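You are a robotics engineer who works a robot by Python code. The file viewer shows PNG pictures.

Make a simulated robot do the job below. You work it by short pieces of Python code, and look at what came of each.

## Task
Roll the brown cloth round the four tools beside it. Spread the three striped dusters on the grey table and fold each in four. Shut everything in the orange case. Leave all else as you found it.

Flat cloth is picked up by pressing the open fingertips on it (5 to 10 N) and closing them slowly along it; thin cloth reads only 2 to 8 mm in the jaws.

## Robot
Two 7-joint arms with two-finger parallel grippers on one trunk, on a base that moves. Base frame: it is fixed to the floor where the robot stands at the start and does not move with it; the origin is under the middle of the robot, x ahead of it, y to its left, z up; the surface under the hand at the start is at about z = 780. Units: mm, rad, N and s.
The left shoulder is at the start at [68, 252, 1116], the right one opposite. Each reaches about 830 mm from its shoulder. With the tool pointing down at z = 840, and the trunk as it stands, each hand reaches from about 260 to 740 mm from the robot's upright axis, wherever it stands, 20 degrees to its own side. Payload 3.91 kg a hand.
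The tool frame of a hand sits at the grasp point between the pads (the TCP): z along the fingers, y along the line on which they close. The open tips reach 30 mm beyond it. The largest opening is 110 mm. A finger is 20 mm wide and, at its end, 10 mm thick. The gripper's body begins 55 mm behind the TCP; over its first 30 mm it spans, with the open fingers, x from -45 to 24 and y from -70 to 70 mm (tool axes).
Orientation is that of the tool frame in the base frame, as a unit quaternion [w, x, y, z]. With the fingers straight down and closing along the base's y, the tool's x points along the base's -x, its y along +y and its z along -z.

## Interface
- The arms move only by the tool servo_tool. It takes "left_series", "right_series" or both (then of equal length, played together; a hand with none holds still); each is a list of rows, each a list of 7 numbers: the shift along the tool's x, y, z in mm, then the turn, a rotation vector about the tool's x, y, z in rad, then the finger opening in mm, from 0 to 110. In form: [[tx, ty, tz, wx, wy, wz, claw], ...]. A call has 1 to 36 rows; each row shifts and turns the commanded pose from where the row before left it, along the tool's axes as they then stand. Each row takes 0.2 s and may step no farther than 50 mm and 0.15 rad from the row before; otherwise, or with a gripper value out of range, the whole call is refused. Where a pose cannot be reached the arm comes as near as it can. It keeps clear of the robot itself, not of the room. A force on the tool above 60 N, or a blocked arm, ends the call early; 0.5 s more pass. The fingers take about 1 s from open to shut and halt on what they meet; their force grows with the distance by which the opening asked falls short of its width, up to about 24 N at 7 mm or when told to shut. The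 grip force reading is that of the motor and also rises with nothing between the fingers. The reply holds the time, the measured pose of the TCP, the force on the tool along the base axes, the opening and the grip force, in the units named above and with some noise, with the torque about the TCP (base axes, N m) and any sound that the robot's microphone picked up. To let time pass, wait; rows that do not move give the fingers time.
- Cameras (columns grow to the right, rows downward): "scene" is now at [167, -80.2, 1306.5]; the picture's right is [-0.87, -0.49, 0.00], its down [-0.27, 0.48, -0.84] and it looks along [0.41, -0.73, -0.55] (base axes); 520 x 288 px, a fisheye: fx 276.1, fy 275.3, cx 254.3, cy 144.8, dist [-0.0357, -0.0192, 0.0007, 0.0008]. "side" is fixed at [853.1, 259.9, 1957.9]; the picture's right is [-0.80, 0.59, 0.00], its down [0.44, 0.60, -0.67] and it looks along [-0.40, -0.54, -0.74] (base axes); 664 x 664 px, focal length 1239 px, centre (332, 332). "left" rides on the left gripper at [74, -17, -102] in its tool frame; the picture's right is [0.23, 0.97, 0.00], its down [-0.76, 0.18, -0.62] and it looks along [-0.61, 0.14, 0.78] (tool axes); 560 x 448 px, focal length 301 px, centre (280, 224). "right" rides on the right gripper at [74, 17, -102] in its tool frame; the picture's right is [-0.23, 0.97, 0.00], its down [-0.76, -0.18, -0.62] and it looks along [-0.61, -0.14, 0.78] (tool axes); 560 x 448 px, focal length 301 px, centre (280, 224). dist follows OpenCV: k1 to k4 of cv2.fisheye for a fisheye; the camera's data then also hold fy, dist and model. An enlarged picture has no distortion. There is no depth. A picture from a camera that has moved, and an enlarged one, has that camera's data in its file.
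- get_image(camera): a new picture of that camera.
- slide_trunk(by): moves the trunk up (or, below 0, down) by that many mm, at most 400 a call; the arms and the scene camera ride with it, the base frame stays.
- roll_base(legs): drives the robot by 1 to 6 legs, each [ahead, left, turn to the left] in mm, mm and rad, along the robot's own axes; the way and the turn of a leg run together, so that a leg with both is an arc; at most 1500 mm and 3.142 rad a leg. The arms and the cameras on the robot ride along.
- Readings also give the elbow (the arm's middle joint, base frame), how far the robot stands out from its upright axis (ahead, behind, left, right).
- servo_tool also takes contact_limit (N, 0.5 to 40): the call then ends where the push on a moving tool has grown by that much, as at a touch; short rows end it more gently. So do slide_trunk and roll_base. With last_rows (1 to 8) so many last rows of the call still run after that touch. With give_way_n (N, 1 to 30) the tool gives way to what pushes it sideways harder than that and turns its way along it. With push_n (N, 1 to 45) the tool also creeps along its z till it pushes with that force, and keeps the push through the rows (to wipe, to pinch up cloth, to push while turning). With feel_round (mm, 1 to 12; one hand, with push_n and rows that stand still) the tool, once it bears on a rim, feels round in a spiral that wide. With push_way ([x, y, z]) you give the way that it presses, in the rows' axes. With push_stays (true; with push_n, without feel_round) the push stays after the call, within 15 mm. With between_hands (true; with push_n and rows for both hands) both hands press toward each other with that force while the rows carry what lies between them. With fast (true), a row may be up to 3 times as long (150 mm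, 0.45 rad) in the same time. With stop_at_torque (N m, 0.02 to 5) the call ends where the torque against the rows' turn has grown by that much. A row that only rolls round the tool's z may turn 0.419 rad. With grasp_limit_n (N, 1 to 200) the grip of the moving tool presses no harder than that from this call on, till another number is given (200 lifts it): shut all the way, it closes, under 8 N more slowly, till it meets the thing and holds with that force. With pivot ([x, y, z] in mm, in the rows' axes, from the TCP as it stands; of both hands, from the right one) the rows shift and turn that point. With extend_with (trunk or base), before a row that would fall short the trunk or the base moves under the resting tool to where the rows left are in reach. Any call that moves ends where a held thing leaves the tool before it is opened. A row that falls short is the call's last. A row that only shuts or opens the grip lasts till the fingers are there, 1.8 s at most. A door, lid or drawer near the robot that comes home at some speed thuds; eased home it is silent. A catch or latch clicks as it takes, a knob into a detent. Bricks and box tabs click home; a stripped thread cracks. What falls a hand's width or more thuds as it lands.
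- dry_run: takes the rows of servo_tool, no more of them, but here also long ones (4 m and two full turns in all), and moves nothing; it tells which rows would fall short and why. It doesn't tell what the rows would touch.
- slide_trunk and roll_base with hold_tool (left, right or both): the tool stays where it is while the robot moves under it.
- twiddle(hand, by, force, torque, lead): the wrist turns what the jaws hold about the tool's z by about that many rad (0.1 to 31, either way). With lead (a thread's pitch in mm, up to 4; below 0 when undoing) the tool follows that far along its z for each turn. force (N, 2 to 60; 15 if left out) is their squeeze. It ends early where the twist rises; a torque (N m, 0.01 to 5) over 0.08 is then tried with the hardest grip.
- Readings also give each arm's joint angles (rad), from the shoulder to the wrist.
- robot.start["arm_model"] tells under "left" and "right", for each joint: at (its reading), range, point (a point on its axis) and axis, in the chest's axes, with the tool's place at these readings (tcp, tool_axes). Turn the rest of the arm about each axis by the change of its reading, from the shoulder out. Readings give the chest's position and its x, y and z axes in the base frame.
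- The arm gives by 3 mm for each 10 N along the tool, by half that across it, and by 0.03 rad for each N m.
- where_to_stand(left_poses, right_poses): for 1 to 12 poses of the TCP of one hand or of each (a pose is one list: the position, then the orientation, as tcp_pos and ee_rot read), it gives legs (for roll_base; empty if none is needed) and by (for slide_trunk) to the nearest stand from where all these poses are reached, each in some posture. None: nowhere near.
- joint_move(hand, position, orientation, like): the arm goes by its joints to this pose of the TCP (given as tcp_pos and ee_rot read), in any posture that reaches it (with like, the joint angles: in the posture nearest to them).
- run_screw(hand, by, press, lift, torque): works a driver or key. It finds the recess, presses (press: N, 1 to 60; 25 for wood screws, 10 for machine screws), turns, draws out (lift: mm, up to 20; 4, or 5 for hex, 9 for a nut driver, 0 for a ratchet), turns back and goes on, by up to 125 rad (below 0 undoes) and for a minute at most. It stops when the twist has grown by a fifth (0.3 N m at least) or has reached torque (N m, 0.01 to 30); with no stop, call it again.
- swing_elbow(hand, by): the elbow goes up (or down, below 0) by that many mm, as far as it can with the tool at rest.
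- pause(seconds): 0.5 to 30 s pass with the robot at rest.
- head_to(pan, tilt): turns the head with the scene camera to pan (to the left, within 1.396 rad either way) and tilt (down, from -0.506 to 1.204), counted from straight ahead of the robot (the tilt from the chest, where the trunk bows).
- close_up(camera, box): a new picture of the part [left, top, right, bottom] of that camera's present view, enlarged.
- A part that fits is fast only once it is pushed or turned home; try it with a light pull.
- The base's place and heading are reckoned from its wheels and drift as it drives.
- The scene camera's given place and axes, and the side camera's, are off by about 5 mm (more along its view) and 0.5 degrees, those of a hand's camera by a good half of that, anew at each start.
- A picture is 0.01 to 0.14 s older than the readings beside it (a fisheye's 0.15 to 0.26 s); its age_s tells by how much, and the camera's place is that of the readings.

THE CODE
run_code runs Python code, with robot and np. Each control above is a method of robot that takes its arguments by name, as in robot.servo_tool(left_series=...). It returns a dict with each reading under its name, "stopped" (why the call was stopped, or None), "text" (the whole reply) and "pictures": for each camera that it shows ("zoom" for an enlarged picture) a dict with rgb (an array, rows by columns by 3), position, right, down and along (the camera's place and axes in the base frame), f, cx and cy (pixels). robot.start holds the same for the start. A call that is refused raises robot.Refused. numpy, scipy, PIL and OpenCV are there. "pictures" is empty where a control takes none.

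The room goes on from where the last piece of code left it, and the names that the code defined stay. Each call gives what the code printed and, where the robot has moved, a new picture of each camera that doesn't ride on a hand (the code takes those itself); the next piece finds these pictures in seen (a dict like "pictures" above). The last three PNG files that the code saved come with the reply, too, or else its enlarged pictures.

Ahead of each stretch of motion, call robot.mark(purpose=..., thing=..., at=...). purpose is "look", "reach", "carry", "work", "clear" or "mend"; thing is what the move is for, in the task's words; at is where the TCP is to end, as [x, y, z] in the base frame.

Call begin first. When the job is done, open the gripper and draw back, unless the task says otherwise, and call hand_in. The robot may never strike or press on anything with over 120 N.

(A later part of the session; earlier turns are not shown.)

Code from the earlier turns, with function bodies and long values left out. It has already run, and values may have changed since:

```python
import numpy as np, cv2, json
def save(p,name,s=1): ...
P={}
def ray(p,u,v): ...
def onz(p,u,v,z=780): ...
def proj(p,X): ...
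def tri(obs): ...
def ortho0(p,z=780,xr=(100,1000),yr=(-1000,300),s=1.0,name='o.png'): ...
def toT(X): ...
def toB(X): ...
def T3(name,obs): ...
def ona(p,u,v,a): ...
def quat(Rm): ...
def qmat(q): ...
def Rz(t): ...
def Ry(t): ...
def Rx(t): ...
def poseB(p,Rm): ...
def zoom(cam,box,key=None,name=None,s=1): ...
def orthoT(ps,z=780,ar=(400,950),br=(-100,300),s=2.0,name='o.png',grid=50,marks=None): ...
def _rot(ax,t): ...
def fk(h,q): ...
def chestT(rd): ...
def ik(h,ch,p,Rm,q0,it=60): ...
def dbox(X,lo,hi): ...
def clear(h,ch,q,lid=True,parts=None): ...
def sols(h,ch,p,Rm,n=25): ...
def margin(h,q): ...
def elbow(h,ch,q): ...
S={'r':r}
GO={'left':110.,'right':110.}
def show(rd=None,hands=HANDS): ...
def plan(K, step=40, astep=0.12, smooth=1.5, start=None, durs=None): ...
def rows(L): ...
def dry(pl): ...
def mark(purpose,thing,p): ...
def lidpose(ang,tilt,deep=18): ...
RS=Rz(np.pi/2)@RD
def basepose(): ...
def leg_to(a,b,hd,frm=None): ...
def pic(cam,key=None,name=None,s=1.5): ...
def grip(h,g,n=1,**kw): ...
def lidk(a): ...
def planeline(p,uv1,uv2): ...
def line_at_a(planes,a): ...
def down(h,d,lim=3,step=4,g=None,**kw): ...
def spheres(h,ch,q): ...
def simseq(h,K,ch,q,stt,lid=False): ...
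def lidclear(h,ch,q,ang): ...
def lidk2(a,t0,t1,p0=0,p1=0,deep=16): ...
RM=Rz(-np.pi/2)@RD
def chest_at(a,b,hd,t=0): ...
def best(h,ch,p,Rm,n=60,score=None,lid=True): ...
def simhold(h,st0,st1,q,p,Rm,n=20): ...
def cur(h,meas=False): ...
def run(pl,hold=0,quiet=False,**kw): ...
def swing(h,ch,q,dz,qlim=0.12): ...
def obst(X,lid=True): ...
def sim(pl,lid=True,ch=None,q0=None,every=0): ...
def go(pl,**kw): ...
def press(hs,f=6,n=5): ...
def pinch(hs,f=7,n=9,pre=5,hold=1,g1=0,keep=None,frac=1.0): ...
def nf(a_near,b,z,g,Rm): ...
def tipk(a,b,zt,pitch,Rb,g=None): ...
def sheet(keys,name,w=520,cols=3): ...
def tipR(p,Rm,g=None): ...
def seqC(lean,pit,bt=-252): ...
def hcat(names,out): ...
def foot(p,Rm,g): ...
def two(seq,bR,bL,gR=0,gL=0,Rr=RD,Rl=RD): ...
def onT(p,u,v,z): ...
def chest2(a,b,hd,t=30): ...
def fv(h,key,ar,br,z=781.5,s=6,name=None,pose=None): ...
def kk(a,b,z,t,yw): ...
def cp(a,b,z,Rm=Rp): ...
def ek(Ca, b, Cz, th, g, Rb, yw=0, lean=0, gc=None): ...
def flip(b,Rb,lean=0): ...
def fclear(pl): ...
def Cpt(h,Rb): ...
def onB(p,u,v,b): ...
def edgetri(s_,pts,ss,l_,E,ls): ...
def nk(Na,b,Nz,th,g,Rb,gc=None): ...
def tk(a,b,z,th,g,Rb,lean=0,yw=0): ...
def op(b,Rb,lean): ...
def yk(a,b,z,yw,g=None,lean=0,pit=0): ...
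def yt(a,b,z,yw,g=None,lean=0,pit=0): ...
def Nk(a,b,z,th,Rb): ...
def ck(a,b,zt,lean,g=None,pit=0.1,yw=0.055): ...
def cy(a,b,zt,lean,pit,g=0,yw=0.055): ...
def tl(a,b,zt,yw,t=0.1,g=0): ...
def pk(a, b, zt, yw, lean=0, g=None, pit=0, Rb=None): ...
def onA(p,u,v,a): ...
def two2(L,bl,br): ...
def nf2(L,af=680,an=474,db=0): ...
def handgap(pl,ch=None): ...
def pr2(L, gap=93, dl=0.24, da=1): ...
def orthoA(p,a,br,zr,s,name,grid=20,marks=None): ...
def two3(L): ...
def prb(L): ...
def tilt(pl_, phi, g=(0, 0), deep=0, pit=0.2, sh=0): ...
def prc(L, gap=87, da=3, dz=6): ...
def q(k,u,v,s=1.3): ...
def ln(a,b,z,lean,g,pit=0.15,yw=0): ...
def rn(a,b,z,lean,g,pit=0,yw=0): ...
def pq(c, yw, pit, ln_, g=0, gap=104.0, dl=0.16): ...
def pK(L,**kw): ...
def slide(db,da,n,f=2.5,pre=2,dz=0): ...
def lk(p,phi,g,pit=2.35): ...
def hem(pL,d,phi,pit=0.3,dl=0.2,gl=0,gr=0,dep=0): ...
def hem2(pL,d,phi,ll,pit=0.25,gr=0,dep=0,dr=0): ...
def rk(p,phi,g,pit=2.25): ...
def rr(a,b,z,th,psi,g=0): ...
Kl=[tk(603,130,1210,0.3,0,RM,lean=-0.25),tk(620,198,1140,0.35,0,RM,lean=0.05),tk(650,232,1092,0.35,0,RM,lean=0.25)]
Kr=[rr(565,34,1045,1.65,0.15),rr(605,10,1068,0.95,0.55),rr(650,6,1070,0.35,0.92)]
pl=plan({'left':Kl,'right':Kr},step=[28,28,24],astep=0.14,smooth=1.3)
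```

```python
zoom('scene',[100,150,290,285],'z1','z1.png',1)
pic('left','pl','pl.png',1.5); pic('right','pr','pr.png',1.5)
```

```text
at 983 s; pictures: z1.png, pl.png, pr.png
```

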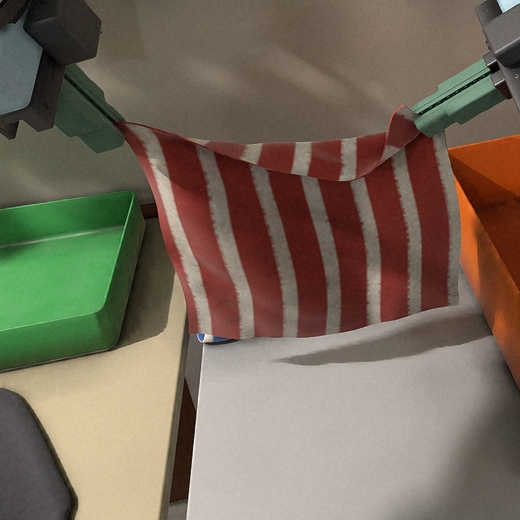

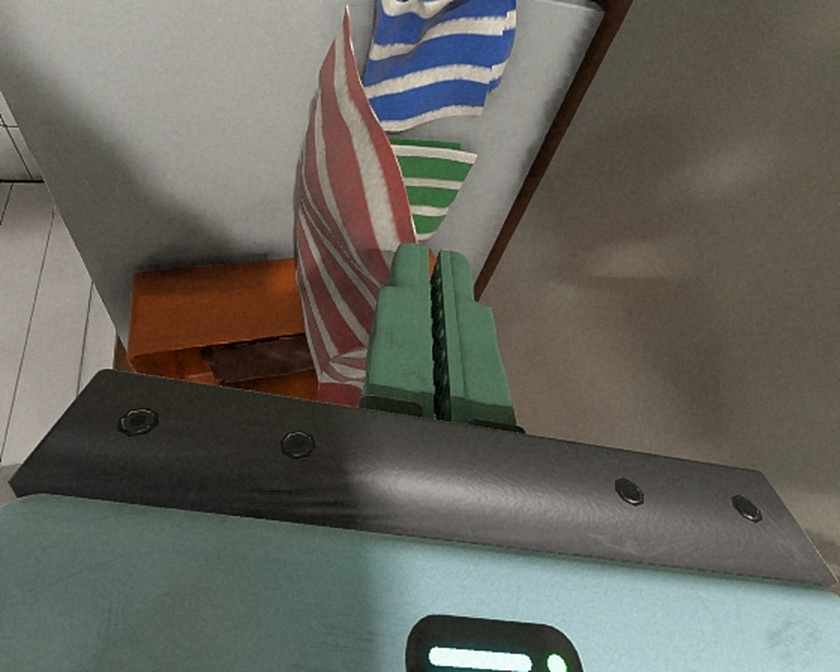

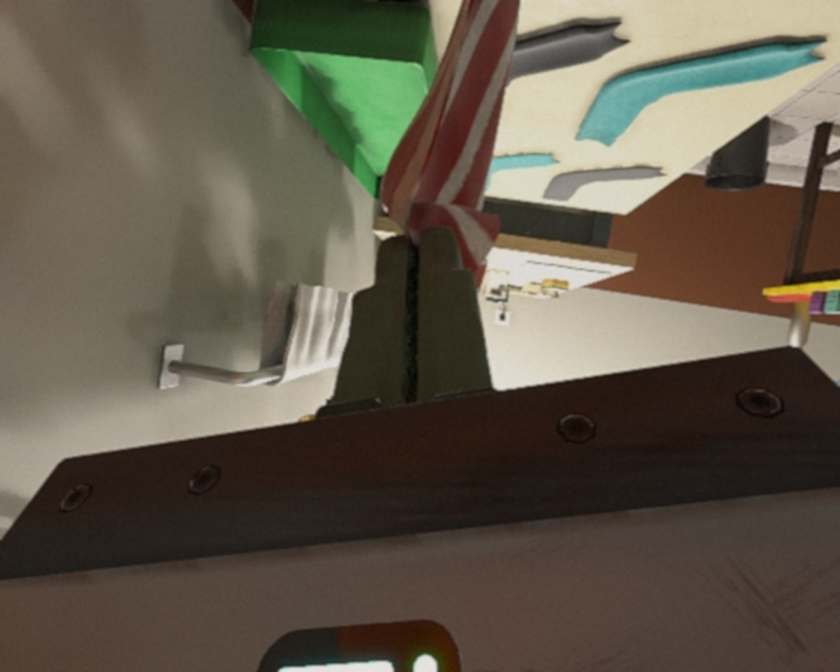

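```python
T3('bl',[q('z1',190,335,1),q('pl',347,5,1.5)])
for h in ('left','right'):
    p,Rm,_=cur(h);print(h,p+Rm[:,2]*30,GO[h])
def redK(L):
    return {'left':[tk(*l[:4],0,RM,lean=l[4]) for l,r in L],'right':[rr(*r) for l,r in L]}
L=[((690,228,1040,0.35,0.25),(694,2,1020,0.35,0.92)),
   ((686,226,1003,0.35,0.25),(692,-1,984,0.35,0.9)),
   ((584,221,897,0.4,0.22),(602,-8,890,0.55,0.65)),
   ((498,218,830,0.5,0.2),(520,-12,832,0.8,0.45)),
   ((456,216,803,0.55,0.2),(480,-14,808,0.9,0.5)),
   ((442,216,788,0.55,0.2),(466,-14,797,0.95,0.55))]
pl=plan(redK(L),step=22)
print(len(pl['left']));sim(pl,every=3);handgap(pl);fclear(pl)
```

```text
bl [671.8 221.7 847.6] [0.1 0.1]
left [ 649.   231.3 1091.8] 0.0
right [ 650.1    5.8 1070. ] 0.0
23
    left 0 True [ 639.1  238.7 1119.2] el [ 428.8  553.3 1252.3] [2.48, 0.82, -1.73, 1.81, 1.7, -1.3, -0.44] (207, 'rail', 'body')
    left 3 True [ 668.2  236.4 1082.3] el [ 440.9  543.8 1236.1] [2.4, 0.79, -1.76, 1.73, 1.65, -1.23, -0.48] (197, 'rail', 'body')
    left 6 True [ 669.8  233.1 1025.4] el [ 447.   543.9 1213.9] [2.31, 0.79, -1.81, 1.77, 1.55, -1.13, -0.43] (209, 'wallB', 'body')
    left 9 True [626.2 230.6 979.1] el [ 442.   556.6 1199.8] [2.27, 0.84, -1.88, 1.97, 1.37, -1.08, -0.23] (225, 'cream', 'body')
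    left 12 True [581.6 228.1 933.3] el [ 441.9  560.9 1181.8] [2.21, 0.86, -1.94, 2.14, 1.15, -1.06, -0.02] (178, 'cream', 'body')
    left 15 True [532.1 225.9 892.9] el [ 445.4  558.6 1157.7] [2.11, 0.85, -1.99, 2.3, 0.87, -1.12, 0.22] (134, 'cream', 'body')
    left 18 True [481.1 223.8 854.3] el [ 452.8  545.4 1122.5] [1.98, 0.8, -2.06, 2.42, 0.58, -1.26, 0.43] (92, 'cream', 'body')
    left 21 True [431.7 222.  818.4] el [ 457.1  524.5 1077.7] [1.82, 0.72, -2.13, 2.48, 0.32, -1.42, 0.58] (52, 'cream', 'body')
    left 22 True [426.6 222.  813.1] el [ 456.8  522.4 1072.2] [1.8, 0.71, -2.14, 2.48, 0.3, -1.43, 0.6] (47, 'cream', 'body')
 sim left worst (47, 'cream', 'body', 22) arm (140, 'cream', 'wrist', 22) ok True q [1.8, 0.71, -2.14, 2.48, 0.3, -1.43, 0.6]
    right 0 True [ 643.8  -18.1 1087.1] el [ 356.9 -263.  1035.3] [1.59, 0.32, -0.63, 1.38, 1.57, -1.45, -1.11] (56, 'lid', 'fore')
    right 3 True [ 675.1  -20.8 1051.5] el [ 363.8 -246.9 1033.6] [1.59, 0.27, -0.65, 1.2, 1.56, -1.43, -1.26] (58, 'lid', 'fore')
    right 6 True [679.8 -24.5 997.5] el [ 354.1 -246.4 1011.2] [1.52, 0.28, -0.67, 1.18, 1.52, -1.37, -1.33] (54, 'lid', 'fore')
    right 9 True [639.3 -25.3 957.6] el [ 315.1 -276.6  973.5] [1.37, 0.39, -0.71, 1.5, 1.38, -1.27, -1.22] (48, 'lid', 'fore')
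    right 12 True [597.8 -26.  918.3] el [ 274.7 -300.2  947.2] [1.23, 0.5, -0.76, 1.74, 1.19, -1.17, -1.12] (24, 'caseL', 'body')
    right 15 True [549.  -25.7 883.2] el [ 224.2 -319.1  922.7] [1.06, 0.59, -0.8, 2.0, 0.89, -1.08, -0.98] (-2, 'caseL', 'body')
    right 18 True [498.1 -25.5 849.3] el [ 165.4 -326.   899.1] [0.84, 0.66, -0.83, 2.18, 0.52, -0.99, -0.86] (5, 'caseN', 'body')
    right 21 True [450.3 -29.2 816.3] el [  99.8 -342.7  898.4] [0.62, 0.76, -0.83, 2.23, 0.35, -0.7, -0.89] (17, 'caseN', 'body')
    right 22 True [445.2 -29.7 811.9] el [  93.  -345.2  900.2] [0.6, 0.78, -0.83, 2.22, 0.35, -0.64, -0.9] (22, 'caseL', 'body')
 sim right worst (-17, 'caseN', 'cam', 16) arm (48, 'lid', 'fore', 8) ok True q [0.6, 0.78, -0.83, 2.22, 0.35, -0.64, -0.9]
 hand gap (198, 18, 'body', 'body')
 fingers vs table left (np.float64(0.9), 22, array([435., 227., 781.]))
 fingers vs table right (np.float64(5.5), 22, array([465., -23., 786.]))
at 983 s; pictures: none, as the robot has not moved
```

```python
ch=chestT(S['r']);q0=np.array(S['r']['right_joint angles'])
wp=[(692,0,984),(650,-2,935),(602,-5,890),(560,-6,860),(520,-7,832),(480,-8,808),(466,-8,797)]
for w in wp:
    print(w)
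    for th in (0.35,0.55,0.75,0.95,1.1):
        s=''
        for psi in (0.1,0.2,0.3,0.4,0.5,0.6,0.7,0.8,0.9):
            p,Rm,g=rr(*w,th,psi);qq,ok=ik('right',ch,p,Rm,q0);c=clear('right',ch,qq,True)
            s+=f' {c[0]:4d}{c[1][-1]}{c[2][0]}{"" if ok else "!"}'
        print('   th',th,s)
```

```text
(692, 0, 984)
   th 0.35    86de   80de   77de   75de   75de   76de   73df   64df   57df
   th 0.55    75de   73de   73de   75de   78de   74df   65df   57df   50df
   th 0.75    75de   77de   81de   86de   80df   70df   61df   53df   47df
   th 0.95    85de   90de   93Lb   88Lb   81df   72df   63df   54df   48df
   th 1.1    84Nf   81Nf   77Nf   72Nf   67Nf   62Nf   56Nf   49Nf   43Nf
(650, -2, 935)
   th 0.35    76de   75de   77de   80de   79df   67df   58df   49df   42df
   th 0.55    77de   81de   83Lb   77Lb   70Lb   64Lb   57df   50df   43df
   th 0.75    79Lb   72Lb   66Lb   60Lb   53Lb   48Lb   42Lb   37Lb   31Lb
   th 0.95    63Lb   55Lb   48Lb   42Lb   36Lb   30Lb   26Lb   21Lb   17Lb
   th 1.1    52Lb   44Lb   36Lb   29Lb   23Lb   18Lb   14Lb   10Lb    7Lb
(602, -5, 890)
   th 0.35    72Lb   65Lb   57Lb   50Lb   42Lb   35Lb   28Lb   21Lb   14Lb
   th 0.55    59Lb   51Lb   43Lb   35Lb   27Lb   20Lb   13Lb    7Lb    1Lb
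   th 0.75    48Lb   39Lb   30Lb   21Lb   12Lb    4Lb   -3Lb   -9Lb   -7Lb
   th 0.95    33Lc   30Nc   22Lb   13Lb    5Lb   -3Lb  -10Lb  -11Lb   -7Lb
   th 1.1    15Nc   12Nc   11Nc    2Lb  -10Lb   -8Lb  -10Lb  -11Lb   -7Lb
(560, -6, 860)
   th 0.35    52Lb   43Lb   34Lb   25Lb   16Lb    7Lb   -2Lb   -9Lb   -9Lb
   th 0.55    43Nc   35Nc   26Nb   16Lb    7Lb   -1Lb   -8Lb  -11Lb  -10Nb
   th 0.75    25Nc   17Nc    9Nc    0Nc   -6Nc   -5Nc  -10Lb  -11Lb  -11Nb
   th 0.95    12Nc    3Nc   -7Nc  -17Nc  -23Nc  -13Nc   -9Lb  -11Lb  -15Nf
   th 1.1     9Nc    0Nc  -10Nc  -20Nc  -26Nc  -16Nc  -11Nb  -18Nf  -28Nf
(520, -7, 832)
   th 0.35    30Nc   20Nc   10Nc   -2Nc  -14Nc  -26Nc  -21Nc  -16Nc  -11Nc
   th 0.55    26Nc   17Nc    7Nc   -4Nc  -14Nc  -21Nc  -26Nc  -22Nc  -15Nf
   th 0.75    29Nc   21Nc   13Nc    5Nc   -3Nc  -12Nc  -22Nc  -26Nc  -16Nc
   th 0.95    39Lc   32Nc   23Lb   14Lb    5Nc   -6Nc  -17Nc  -26Nc  -17Nc
   th 1.1    40eb   36Nb   26Lb   17Nb    8Nb   -2Nc  -15Nc  -26Nc  -17Nc
(480, -8, 808)
   th 0.35    33Nc   27Nc   20Nc   12Lb    3Lb   -5Lb  -11Lb  -11Lb  -12Nf
   th 0.55    43Lb   34Nb   24Lb   15Lb    5Lb   -4Lb  -11Lb  -11Lb  -11Nb
   th 0.75    44Lb   35Nb   25Lb   16Nb    6Lb   -2Nb  -10Lb  -11Lb   -9Nb
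   th 0.95    51Nb   42Nb   33Nb   24Nb   15Lb    7Nb   -1Lb   -7Lb  -11Nb
   th 1.1    50eb   48eb   42Lb   34Lb   26Nb   18Lb   11Nb    4Lb   -2Nb
(466, -8, 797)
   th 0.35    39Lb   29Lb   20Lb   11Lb    3Lb   -4Lb  -11Lb  -11Lb  -10Nb
   th 0.55    41Nb   31Lb   22Nb   13Nb    5Nb   -3Lb  -10Lb  -11Lb  -11Nb
   th 0.75    47Lb   38Lb   29Lb   20Lb   12Lb    4Lb   -3Lb   -8Lb  -11Nb
   th 0.95    59Nb   51Nb   43Nb   35Nb   27Lb   20Lb   13Lb    1ec   -8ec
   th 1.1    59eb   56eb   52eb   46Lb   35ec   22ec    8ec   -5ec  -13ec
at 983 s; pictures: none, as the robot has not moved
```

```python
L=[((668,229,1040,0.35,0.25),(672,4,1020,0.35,0.92)),
   ((672,227,1003,0.35,0.25),(678,1,984,0.35,0.92)),
   ((580,224,897,0.42,0.22),(598,-2,892,0.45,0.6))]
pl=plan(redK(L),step=20)
print(len(pl['left']));c=sim(pl);handgap(pl);dry(pl)
for i in range(len(pl['left'])):
    a=pl['left'][i];b=pl['right'][i];print(round(np.linalg.norm(a[0]+30*a[1][:,2]-b[0]-30*b[1][:,2])),end=' ')
if c>10:
    mark('look','red striped duster',pl['right'][0][0])
    rd=robot.head_to(pan=0.16,tilt=1.0);S['r']=rd
    mark('work','red striped duster',pl['right'][-1][0])
    run(pl)
    zoom('scene',[170,40,340,210],'z1','z1.png',1.5)
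    pic('left','pl','pl.png',1.5); pic('right','pr','pr.png',1.5)
```

```text
15
 sim left worst (167, 'cream', 'body', 14) arm (230, 'rail', 'wrist', 3) ok True q [2.19, 0.87, -1.95, 2.2, 1.07, -1.08, 0.05]
 sim right worst (30, 'caseL', 'body', 14) arm (50, 'lid', 'fore', 7) ok True q [1.27, 0.49, -0.81, 1.77, 1.15, -1.26, -0.99]
 hand gap (212, 14, 'body', 'body')
dry 14 rows: every row is in reach
227 227 226 226 226 227 227 227 226 226 226 226 227 227 227 t 987.5 stopped: None | base [ 61.8 137.1] -0.178 chest z 1155.0
  left p [567.2 230.3 923.8] z [0.39, -0.22, -0.89] x [0.09, 0.98, -0.2] F [ 0.9  0.7 -0.3] op 2.1 gf 2.5 el [ 440.4  564.3 1178.1] q [2.21, 0.87, -1.96, 2.2, 1.08, -1.07, 0.05]
  right p [586.9 -18.9 914.1] z [0.35, 0.57, -0.74] x [0.24, -0.82, -0.51] F [-0.9  0.1 -0.2] op 1.8 gf 24.3 el [ 284.6 -298.6  954.9] q [1.28, 0.49, -0.82, 1.77, 1.16, -1.26, -0.99]
   * left joints allow a turn about the tool's z of [3.316, -3.142]
   * right joints allow a turn about the tool's z of [4.538, -2.094]
   * stops so far 1
at 988 s; pictures: scene, side, z1.png, pl.png, pr.png
```

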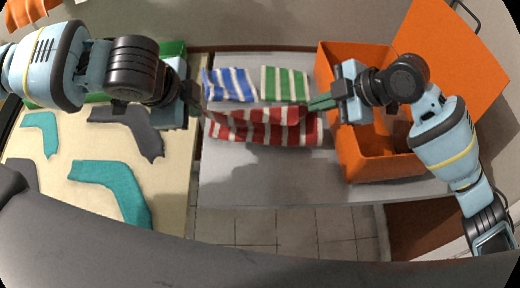

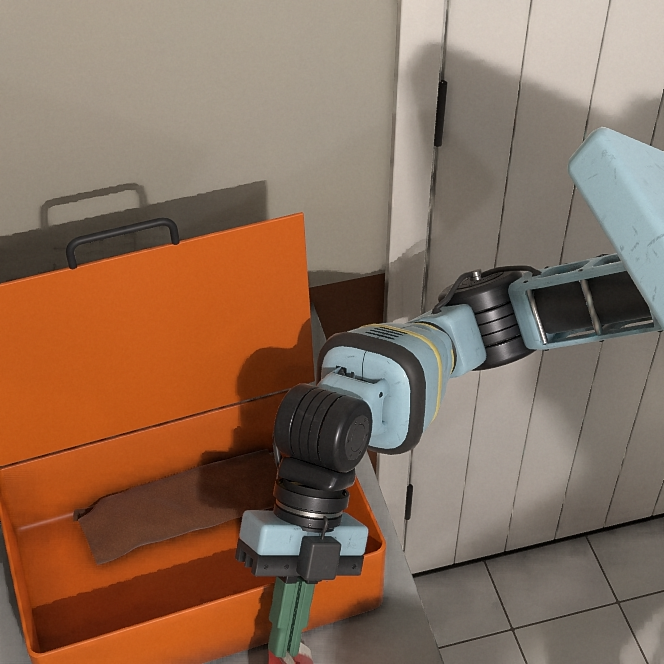

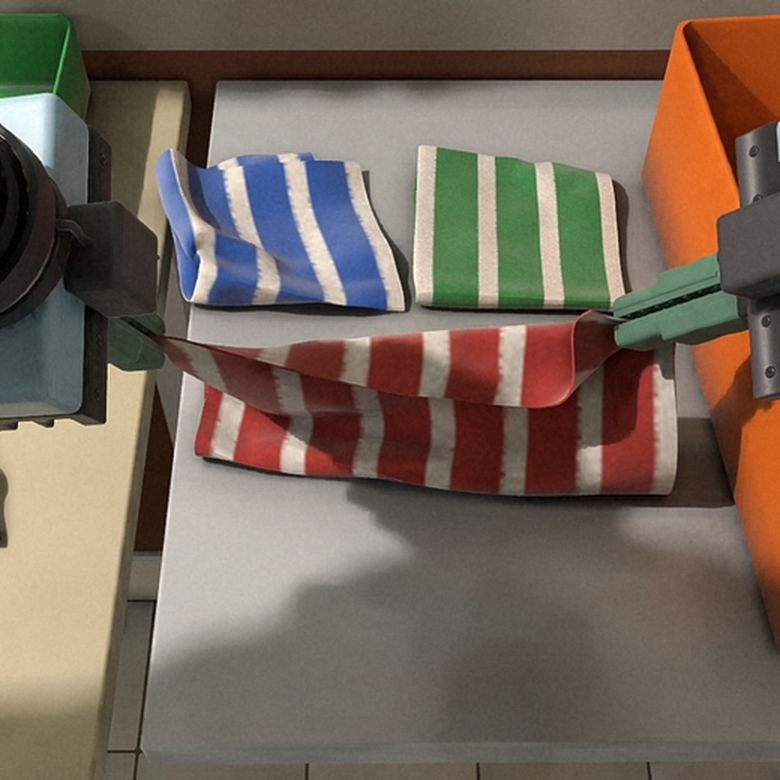

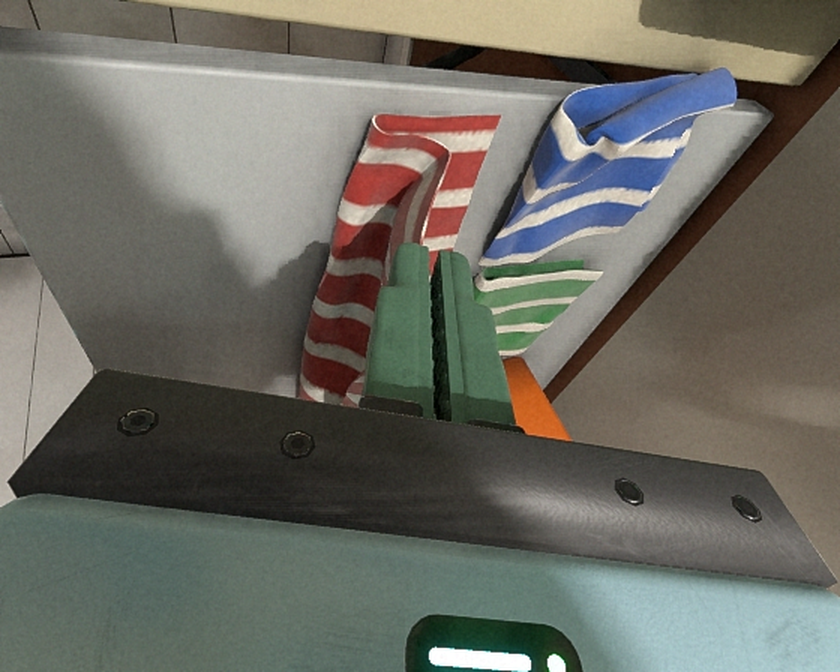

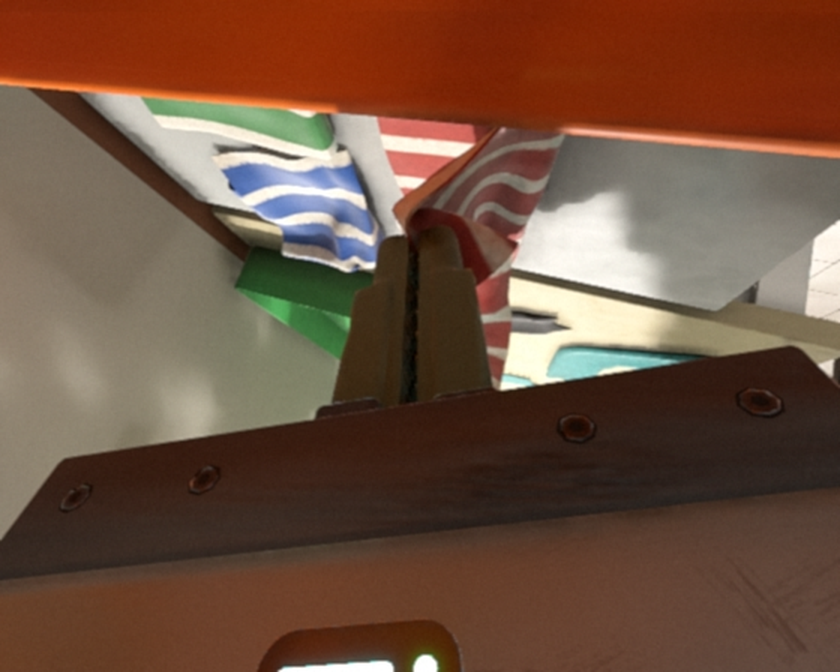

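```python
L=[((535,223,870,0.5,0.2),(556,-2,868,0.55,0.32)),
   ((490,222,850,0.6,0.2),(513,-2,848,0.85,0.22)),
   ((440,222,826,0.7,0.2),(464,-2,828,1.1,0.42))]
pl=plan(redK(L),step=20)
print(len(pl['left']));c=sim(pl,every=2);handgap(pl);dry(pl)
for i in range(len(pl['left'])):
    a=pl['left'][i];b=pl['right'][i];print(round(np.linalg.norm(a[0]+30*a[1][:,2]-b[0]-30*b[1][:,2])),end=' ')
print(c)
p=P['pl'];print(onT(p,500/1.5,116/1.5,781),onT(p,455/1.5,250/1.5,781))
```

```text
11
    left 0 True [567.2 230.3 923.8] el [ 440.   564.2 1178. ] [2.21, 0.87, -1.96, 2.2, 1.08, -1.07, 0.05] (167, 'cream', 'body')
    left 2 True [546.1 229.7 911. ] el [ 441.3  563.4 1169.8] [2.17, 0.86, -1.99, 2.28, 0.94, -1.11, 0.16] (152, 'cream', 'body')
    left 4 True [512.2 228.8 891.9] el [ 446.   557.8 1152.7] [2.1, 0.84, -2.02, 2.39, 0.73, -1.21, 0.33] (128, 'cream', 'body')
    left 6 False [478.4 228.1 876.5] el [ 453.5  545.4 1133.3] [2.03, 0.8, -2.08, 2.48, 0.53, -1.33, 0.47] (106, 'cream', 'body')
    left 7 False [461.  228.  868.2] el [ 464.1  525.9 1130.2] [2.02, 0.73, -2.15, 2.48, 0.44, -1.37, 0.57] (90, 'cream', 'body')
    left 8 False [443.2 228.  859.4] el [ 476.9  497.5 1129.8] [2.03, 0.63, -2.26, 2.48, 0.36, -1.42, 0.7] (73, 'cream', 'body')
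    left 9 False [427.3 228.  851.6] el [ 488.1  463.7 1129.1] [2.04, 0.51, -2.36, 2.48, 0.29, -1.49, 0.84] (58, 'cream', 'body')
    left 10 False [421.1 228.  848.5] el [ 494.6  437.6 1138.3] [2.07, 0.43, -2.43, 2.48, 0.28, -1.51, 0.95] (52, 'cream', 'body')
 sim left worst (52, 'cream', 'body', 10) arm (139, 'cream', 'wrist', 10) ok False q [2.07, 0.43, -2.43, 2.48, 0.28, -1.51, 0.95]
    right 0 True [586.9 -18.9 914.1] el [ 283.8 -298.9  954.7] [1.28, 0.49, -0.82, 1.77, 1.16, -1.26, -0.99] (30, 'caseL', 'body')
    right 2 True [566.  -15.5 904.1] el [ 275.5 -304.2  951. ] [1.25, 0.52, -0.88, 1.9, 0.97, -1.29, -0.84] (28, 'caseL', 'body')
    right 4 True [531.9 -11.  887.7] el [ 259.6 -307.1  938.5] [1.2, 0.54, -0.98, 2.09, 0.65, -1.36, -0.65] (24, 'caseN', 'cam')
    right 6 True [496.4  -9.1 870. ] el [ 218.5 -315.2  914.9] [1.05, 0.6, -1.07, 2.25, 0.26, -1.3, -0.55] (28, 'caseN', 'cam')
    right 8 True [461.4 -11.8 851.8] el [ 159.7 -340.2  908.5] [0.88, 0.72, -1.11, 2.32, -0.01, -1.02, -0.51] (45, 'caseN', 'body')
    right 10 True [439.6 -14.2 840.4] el [ 121.7 -353.6  910.9] [0.75, 0.8, -1.1, 2.32, -0.2, -0.79, -0.45] (52, 'caseN', 'body')
 sim right worst (19, 'caseN', 'cam', 5) arm (60, 'caseN', 'fore', 0) ok True q [0.75, 0.8, -1.1, 2.32, -0.2, -0.79, -0.45]
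 hand gap (162, 7, 'body', 'body')
dry 10 rows: left hand would fall short: row 7, 8, 9, 10 (row 7: joint 4 at its end (1 is at the shoulder); short by 9.0 mm and 0.017 rad; the last pose is in reach with the trunk moved by 50.0 mm; with extend_with the robot looks for a place from which the rows are in reach)
226 226 226 226 226 226 225 225 225 225 225 21
[674.8 215.9 781. ] [678.  115.3 781. ]
at 988 s; pictures: scene, side
```

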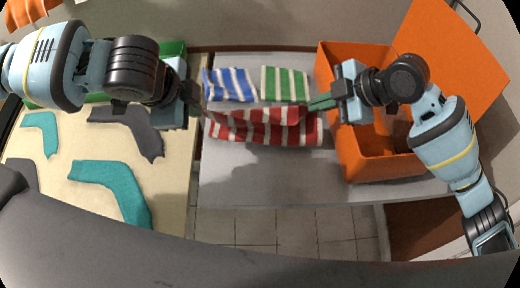

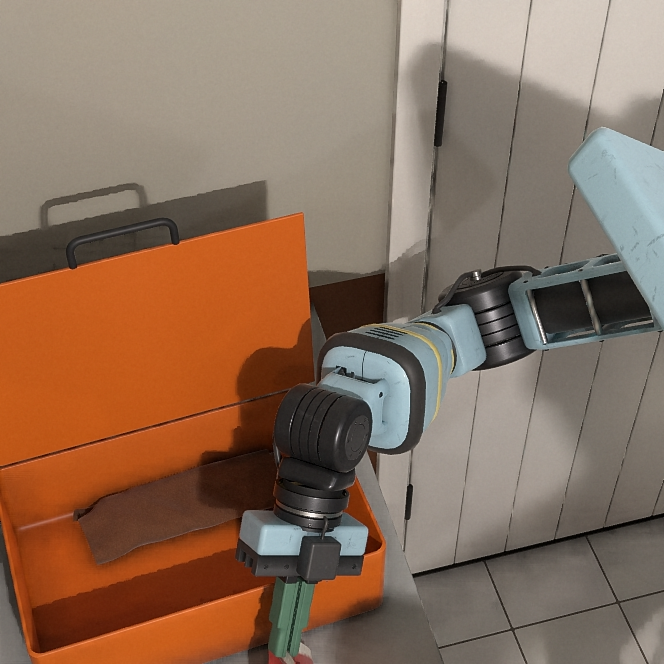

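```python
L=[((535,223,868,0.42,0.2),(556,-2,868,0.55,0.32)),
   ((490,222,842,0.42,0.2),(513,-3,846,0.85,0.22)),
   ((442,222,815,0.42,0.18),(467,-4,824,1.1,0.42))]
pl=plan(redK(L),step=20)
print(len(pl['left']));c=sim(pl);handgap(pl);d=dry(pl);print(d)
if c>10:
    mark('work','red striped duster',pl['right'][-1][0])
    run(pl)
    zoom('scene',[180,80,340,230],'z1','z1.png',1.5)
    pic('left','pl','pl.png',1.5); pic('right','pr','pr.png',1.5)
```

```text
11
 sim left worst (83, 'cream', 'body', 10) arm (177, 'cream', 'wrist', 10) ok False q [1.99, 0.73, -2.13, 2.48, 0.61, -1.3, 0.56]
 sim right worst (18, 'caseN', 'cam', 5) arm (60, 'caseN', 'fore', 0) ok True q [0.75, 0.8, -1.1, 2.31, -0.19, -0.78, -0.45]
 hand gap (167, 6, 'body', 'body')
dry 10 rows: every row is in reach
True
t 990.2 stopped: None | base [ 61.8 137.1] -0.178 chest z 1156.2
  left p [430.9 227.  842. ] z [0.4, -0.18, -0.9] x [0.07, 0.98, -0.17] F [0.5 0.6 0. ] op 2.1 gf 2.8 el [ 456.2  537.  1107. ] q [1.92, 0.76, -2.07, 2.51, 0.58, -1.35, 0.52]
  right p [442.  -17.  836.2] z [0.81, 0.41, -0.41] x [0.37, -0.91, -0.18] F [-0.7  0.4 -0.4] op 1.8 gf 24.2 el [ 119.2 -353.8  912.1] q [0.74, 0.8, -1.09, 2.3, -0.2, -0.77, -0.45]
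   * left joints allow a turn about the tool's z of [4.014, -4.189]
   * right joints allow a turn about the tool's z of [3.142, -3.665]
   * stops so far 1
at 990 s; pictures: scene, side, z1.png, pl.png, pr.png
```

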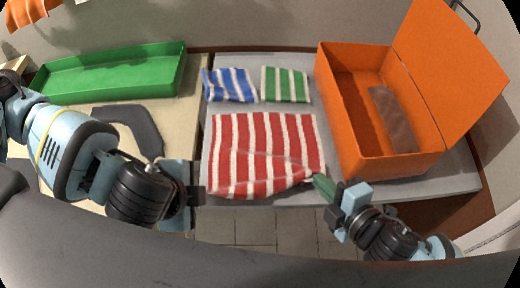

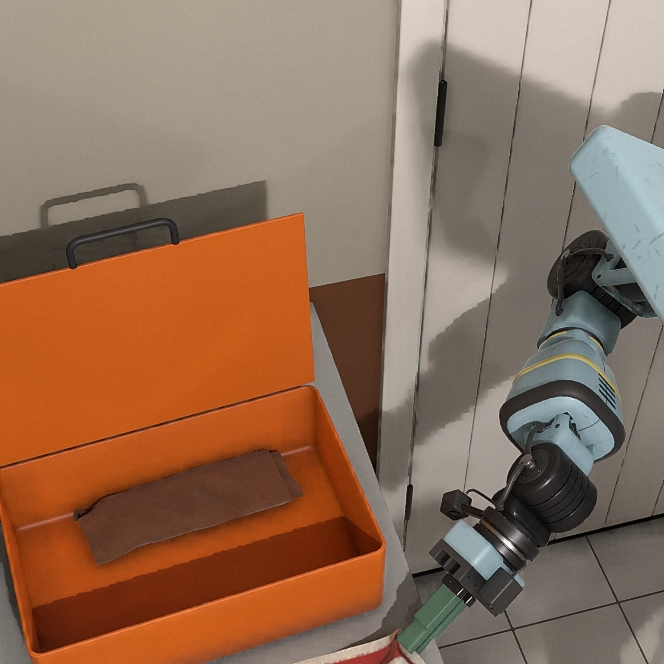

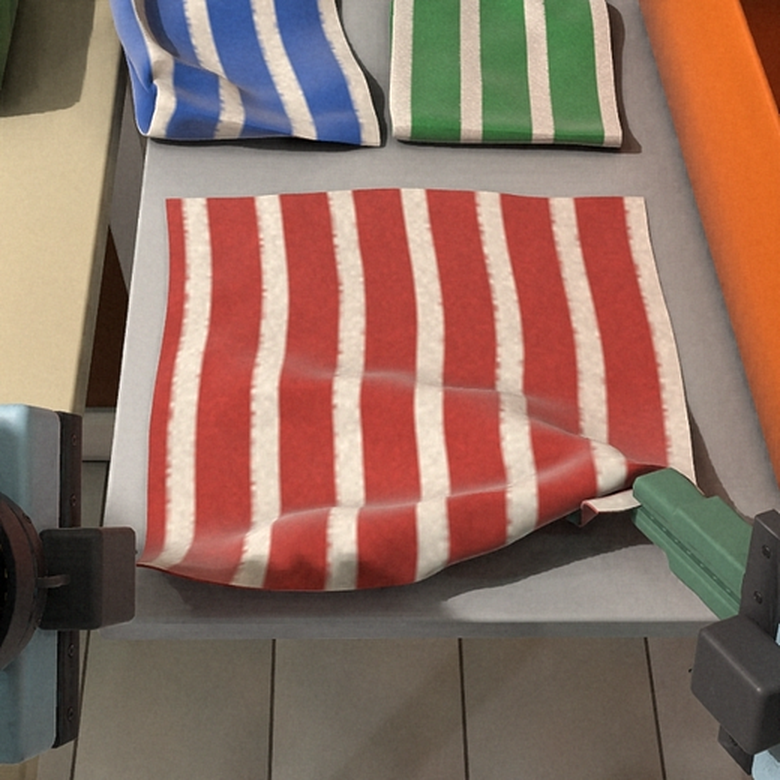

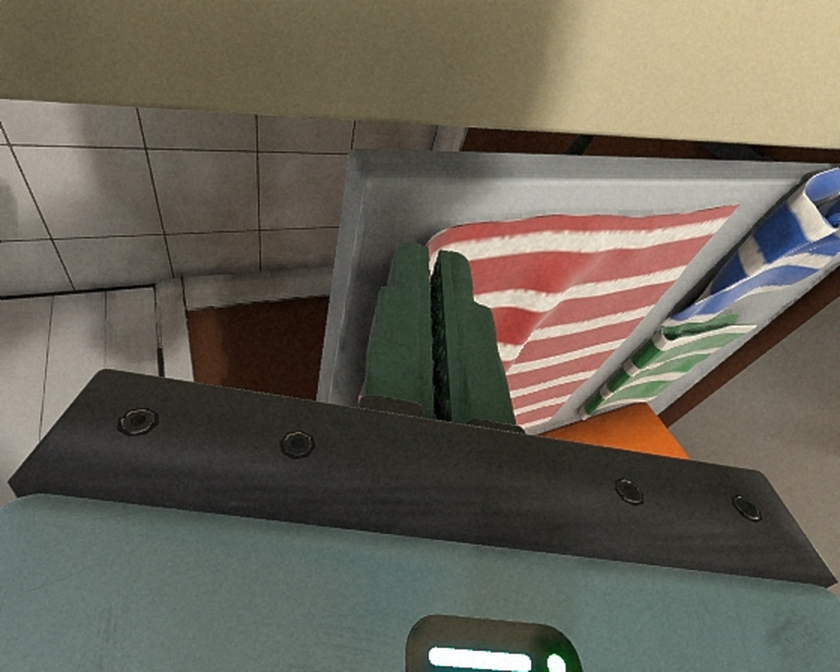

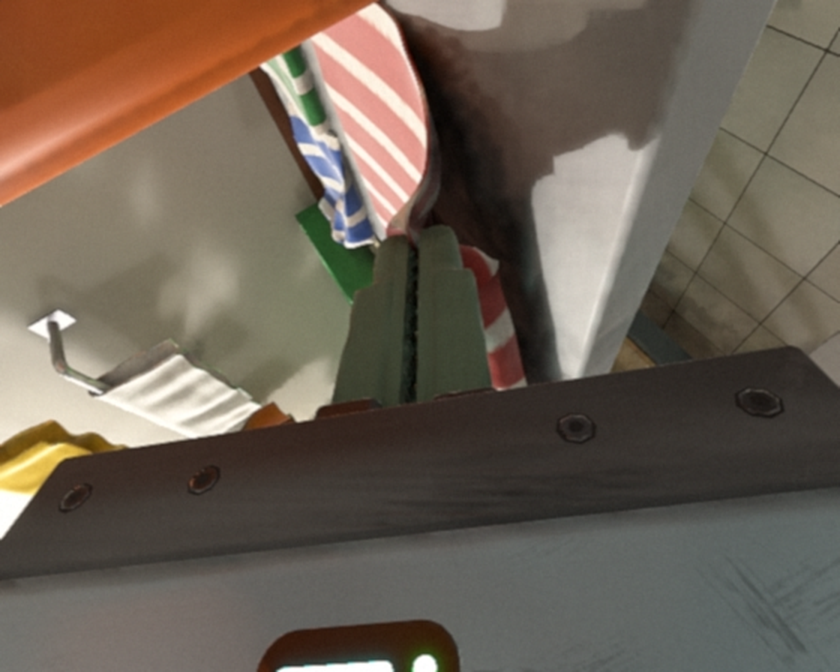

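```python
q0=np.array(S['r']['right_joint angles']);ch=chestT(S['r'])
for w in [(467,-8,830),(455,-10,830),(445,-10,825),(455,-10,845)]:
    print(w)
    for th in (0.9,1.1,1.3,1.5):
        s=''
        for psi in (0.5,0.6,0.7,0.8,0.9,1.0,1.1,1.2):
            p,Rm,g=rr(*w,th,psi);qq,ok=ik('right',ch,p,Rm,q0);c=clear('right',ch,qq,True)
            s+=f' {c[0]:4d}{c[1][-1]}{c[2][0]}{"" if ok else "!"}'
        print('   th',th,s)
zoom('scene',[285,160,335,205],'z2','z2.png',1.5)
zoom('side',[280,564,460,664],'z3','z3.png',1.5)
orthoT(P['z1'],781,(400,720),(-70,260),2.5,'o.png',20)
```

```text
(467, -8, 830)
   th 0.9    31Nb   23Nb   15Nb    8Nb    0Nb   -8Nb  -13Nc  -25Nc
   th 1.1    41Lb   34Nb   26Nb   19Nb   11Lb   -2Nc  -16Nc  -26Nc
   th 1.3    44eb   37ec   27ec   19ec   10Nc   -5Nc  -20Nc  -23Nc
   th 1.5    32eb   25ec   16ec   10ec    4eb   -8Nc  -24Nc  -19Nc
(455, -10, 830)
   th 0.9    40Nb   32Nb   25Nb   18Nb   10Lb    3Nb   -4Nb  -13Nc
   th 1.1    52Nb   45Nb   37Lb   30ec   20ec   10Nc   -4Nc  -18Nc
   th 1.3    55eb   44ec   32ec   22ec   15ec    7Nc   -8Nc  -23Nc
   th 1.5    44eb   34ec   22ec   13ec    9ec    4Nc  -12Nc  -26Nc
(445, -10, 825)
   th 0.9    46Lb   39Nb   32Lb   25Lb   19Nb   11ec    1ec   -8ec
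   th 1.1    60Nb   53Lb   43ec   30ec   18ec    8ec    1ec   -8Nc
   th 1.3    61ec   48ec   35ec   23ec   12ec    5ec    1ec  -13Nc
   th 1.5    52ec   39ec   26ec   15ec    6ec    3ec   -2Nc  -17Nc
(455, -10, 845)
   th 0.9    49Nb   41Lb   34Nb   27Nb   19Lb   11Nb   -1Nc  -13Nc
   th 1.1    58Nb   50Lb   43Lb   36Lb   24Nc   10Nc   -4Nc  -18Nc
   th 1.3    61eb   55eb   45ec   36ec   22Nc    7Nc   -8Nc  -23Nc
   th 1.5    47eb   41eb   35ec   27ec   20Nc    4Nc  -12Nc  -26Nc
at 990 s; pictures: z2.png, z3.png, o.png
```

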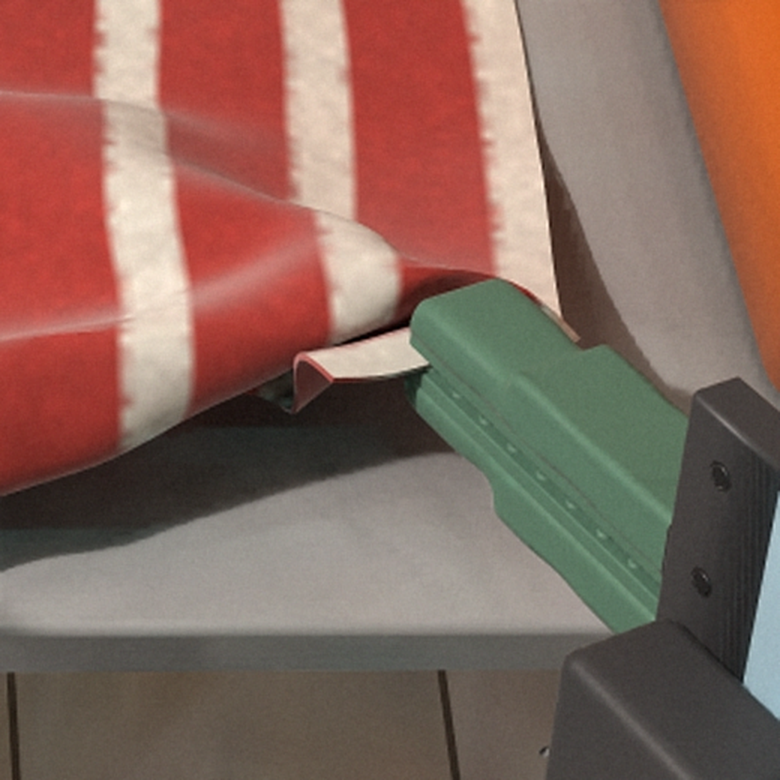

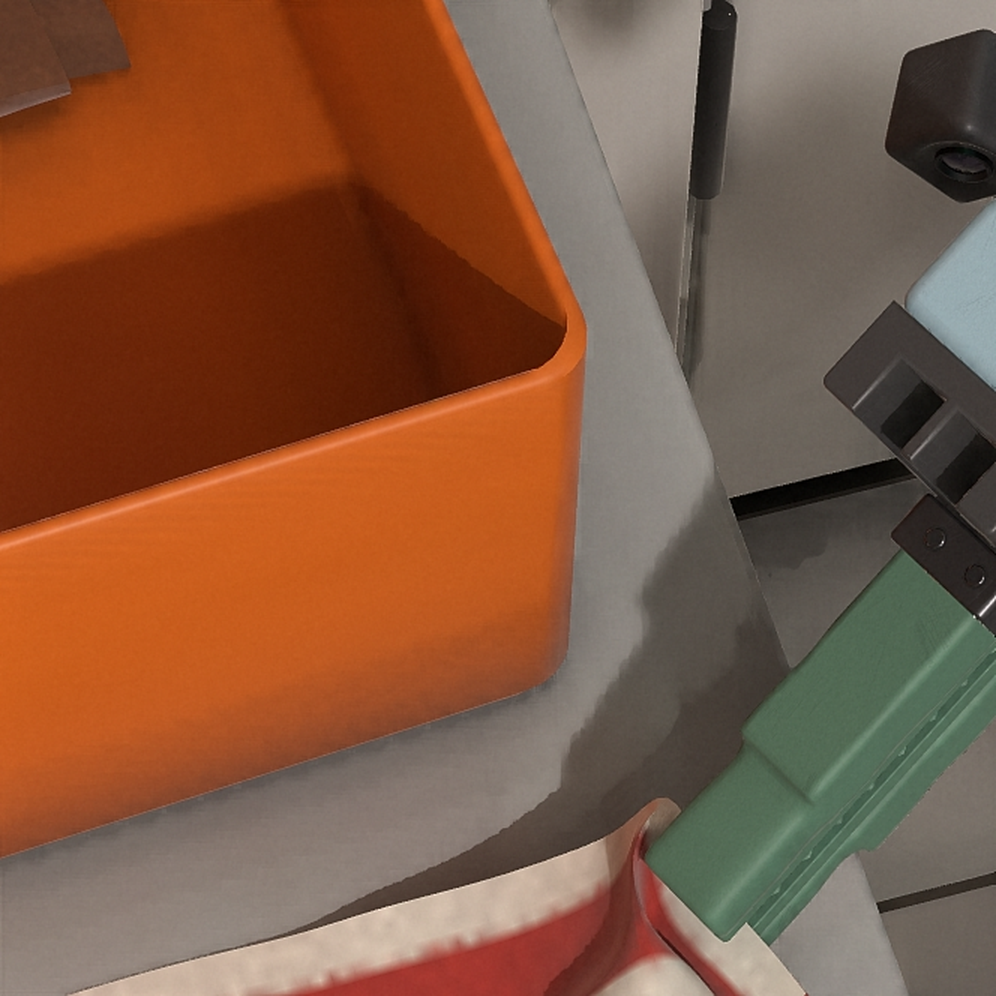

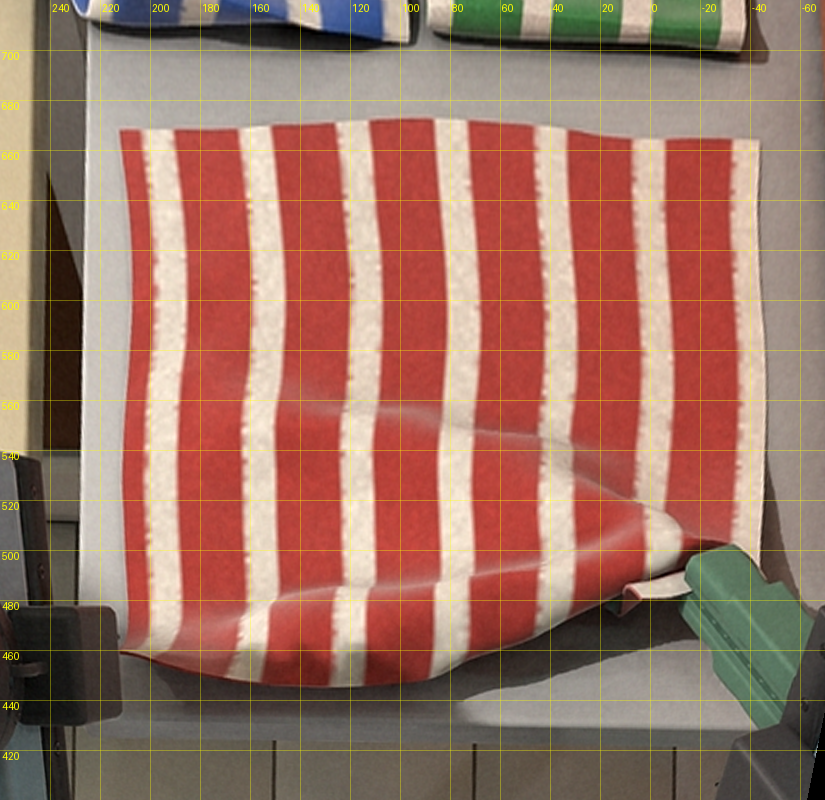

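```python
L=[((430,213,800,0.42,0.18),(448,-17,826,1.15,0.85))]
pl=plan(redK(L),step=12,astep=0.09)
print(len(pl['left']));c=sim(pl);handgap(pl);d=dry(pl);fclear(pl)
if c>10 and d:
    mark('work','red striped duster',pl['right'][-1][0])
    run(pl)
    zoom('scene',[180,80,340,230],'z1','z1.png',1.5)
    zoom('scene',[275,155,345,215],'z2','z2.png',1.5)
    pic('right','pr','pr.png',1.5)
```

```text
8
 sim left worst (70, 'cream', 'body', 6) arm (164, 'cream', 'wrist', 7) ok False q [2.01, 0.63, -2.23, 2.48, 0.54, -1.3, 0.69]
 sim right worst (22, 'table', 'cam', 7) arm (52, 'wallR', 'elbow', 7) ok True q [0.92, 1.03, -1.24, 2.14, 0.01, -0.05, -0.47]
 hand gap (191, 0, 'body', 'body')
dry 7 rows: every row is in reach
 fingers vs table left (np.float64(14.2), 7, array([422., 224., 794.]))
 fingers vs table right (np.float64(32.8), 2, array([463., -17., 813.]))
t 992.1 stopped: None | base [ 61.8 137.1] -0.178 chest z 1156.2
  left p [418.3 218.5 826.4] z [0.4, -0.18, -0.9] x [0.07, 0.98, -0.16] F [ 0.4  1.4 -0.3] op 2.1 gf 2.0 el [ 462.   521.1 1093. ] q [1.87, 0.71, -2.09, 2.49, 0.53, -1.37, 0.58]
  right p [430.4 -39.1 834.2] z [0.6, 0.75, -0.27] x [0.68, -0.66, -0.31] F [-0.4  0.2 -0.3] op 1.8 gf 23.9 el [ 124.  -405.2  978.2] q [0.93, 1.03, -1.24, 2.14, 0.02, -0.05, -0.47]
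   * left joints allow a turn about the tool's z of [4.014, -4.189]
   * right joints allow a turn about the tool's z of [5.236, -4.014]
   * stops so far 1
at 992 s; pictures: scene, side, z1.png, z2.png, pr.png
```

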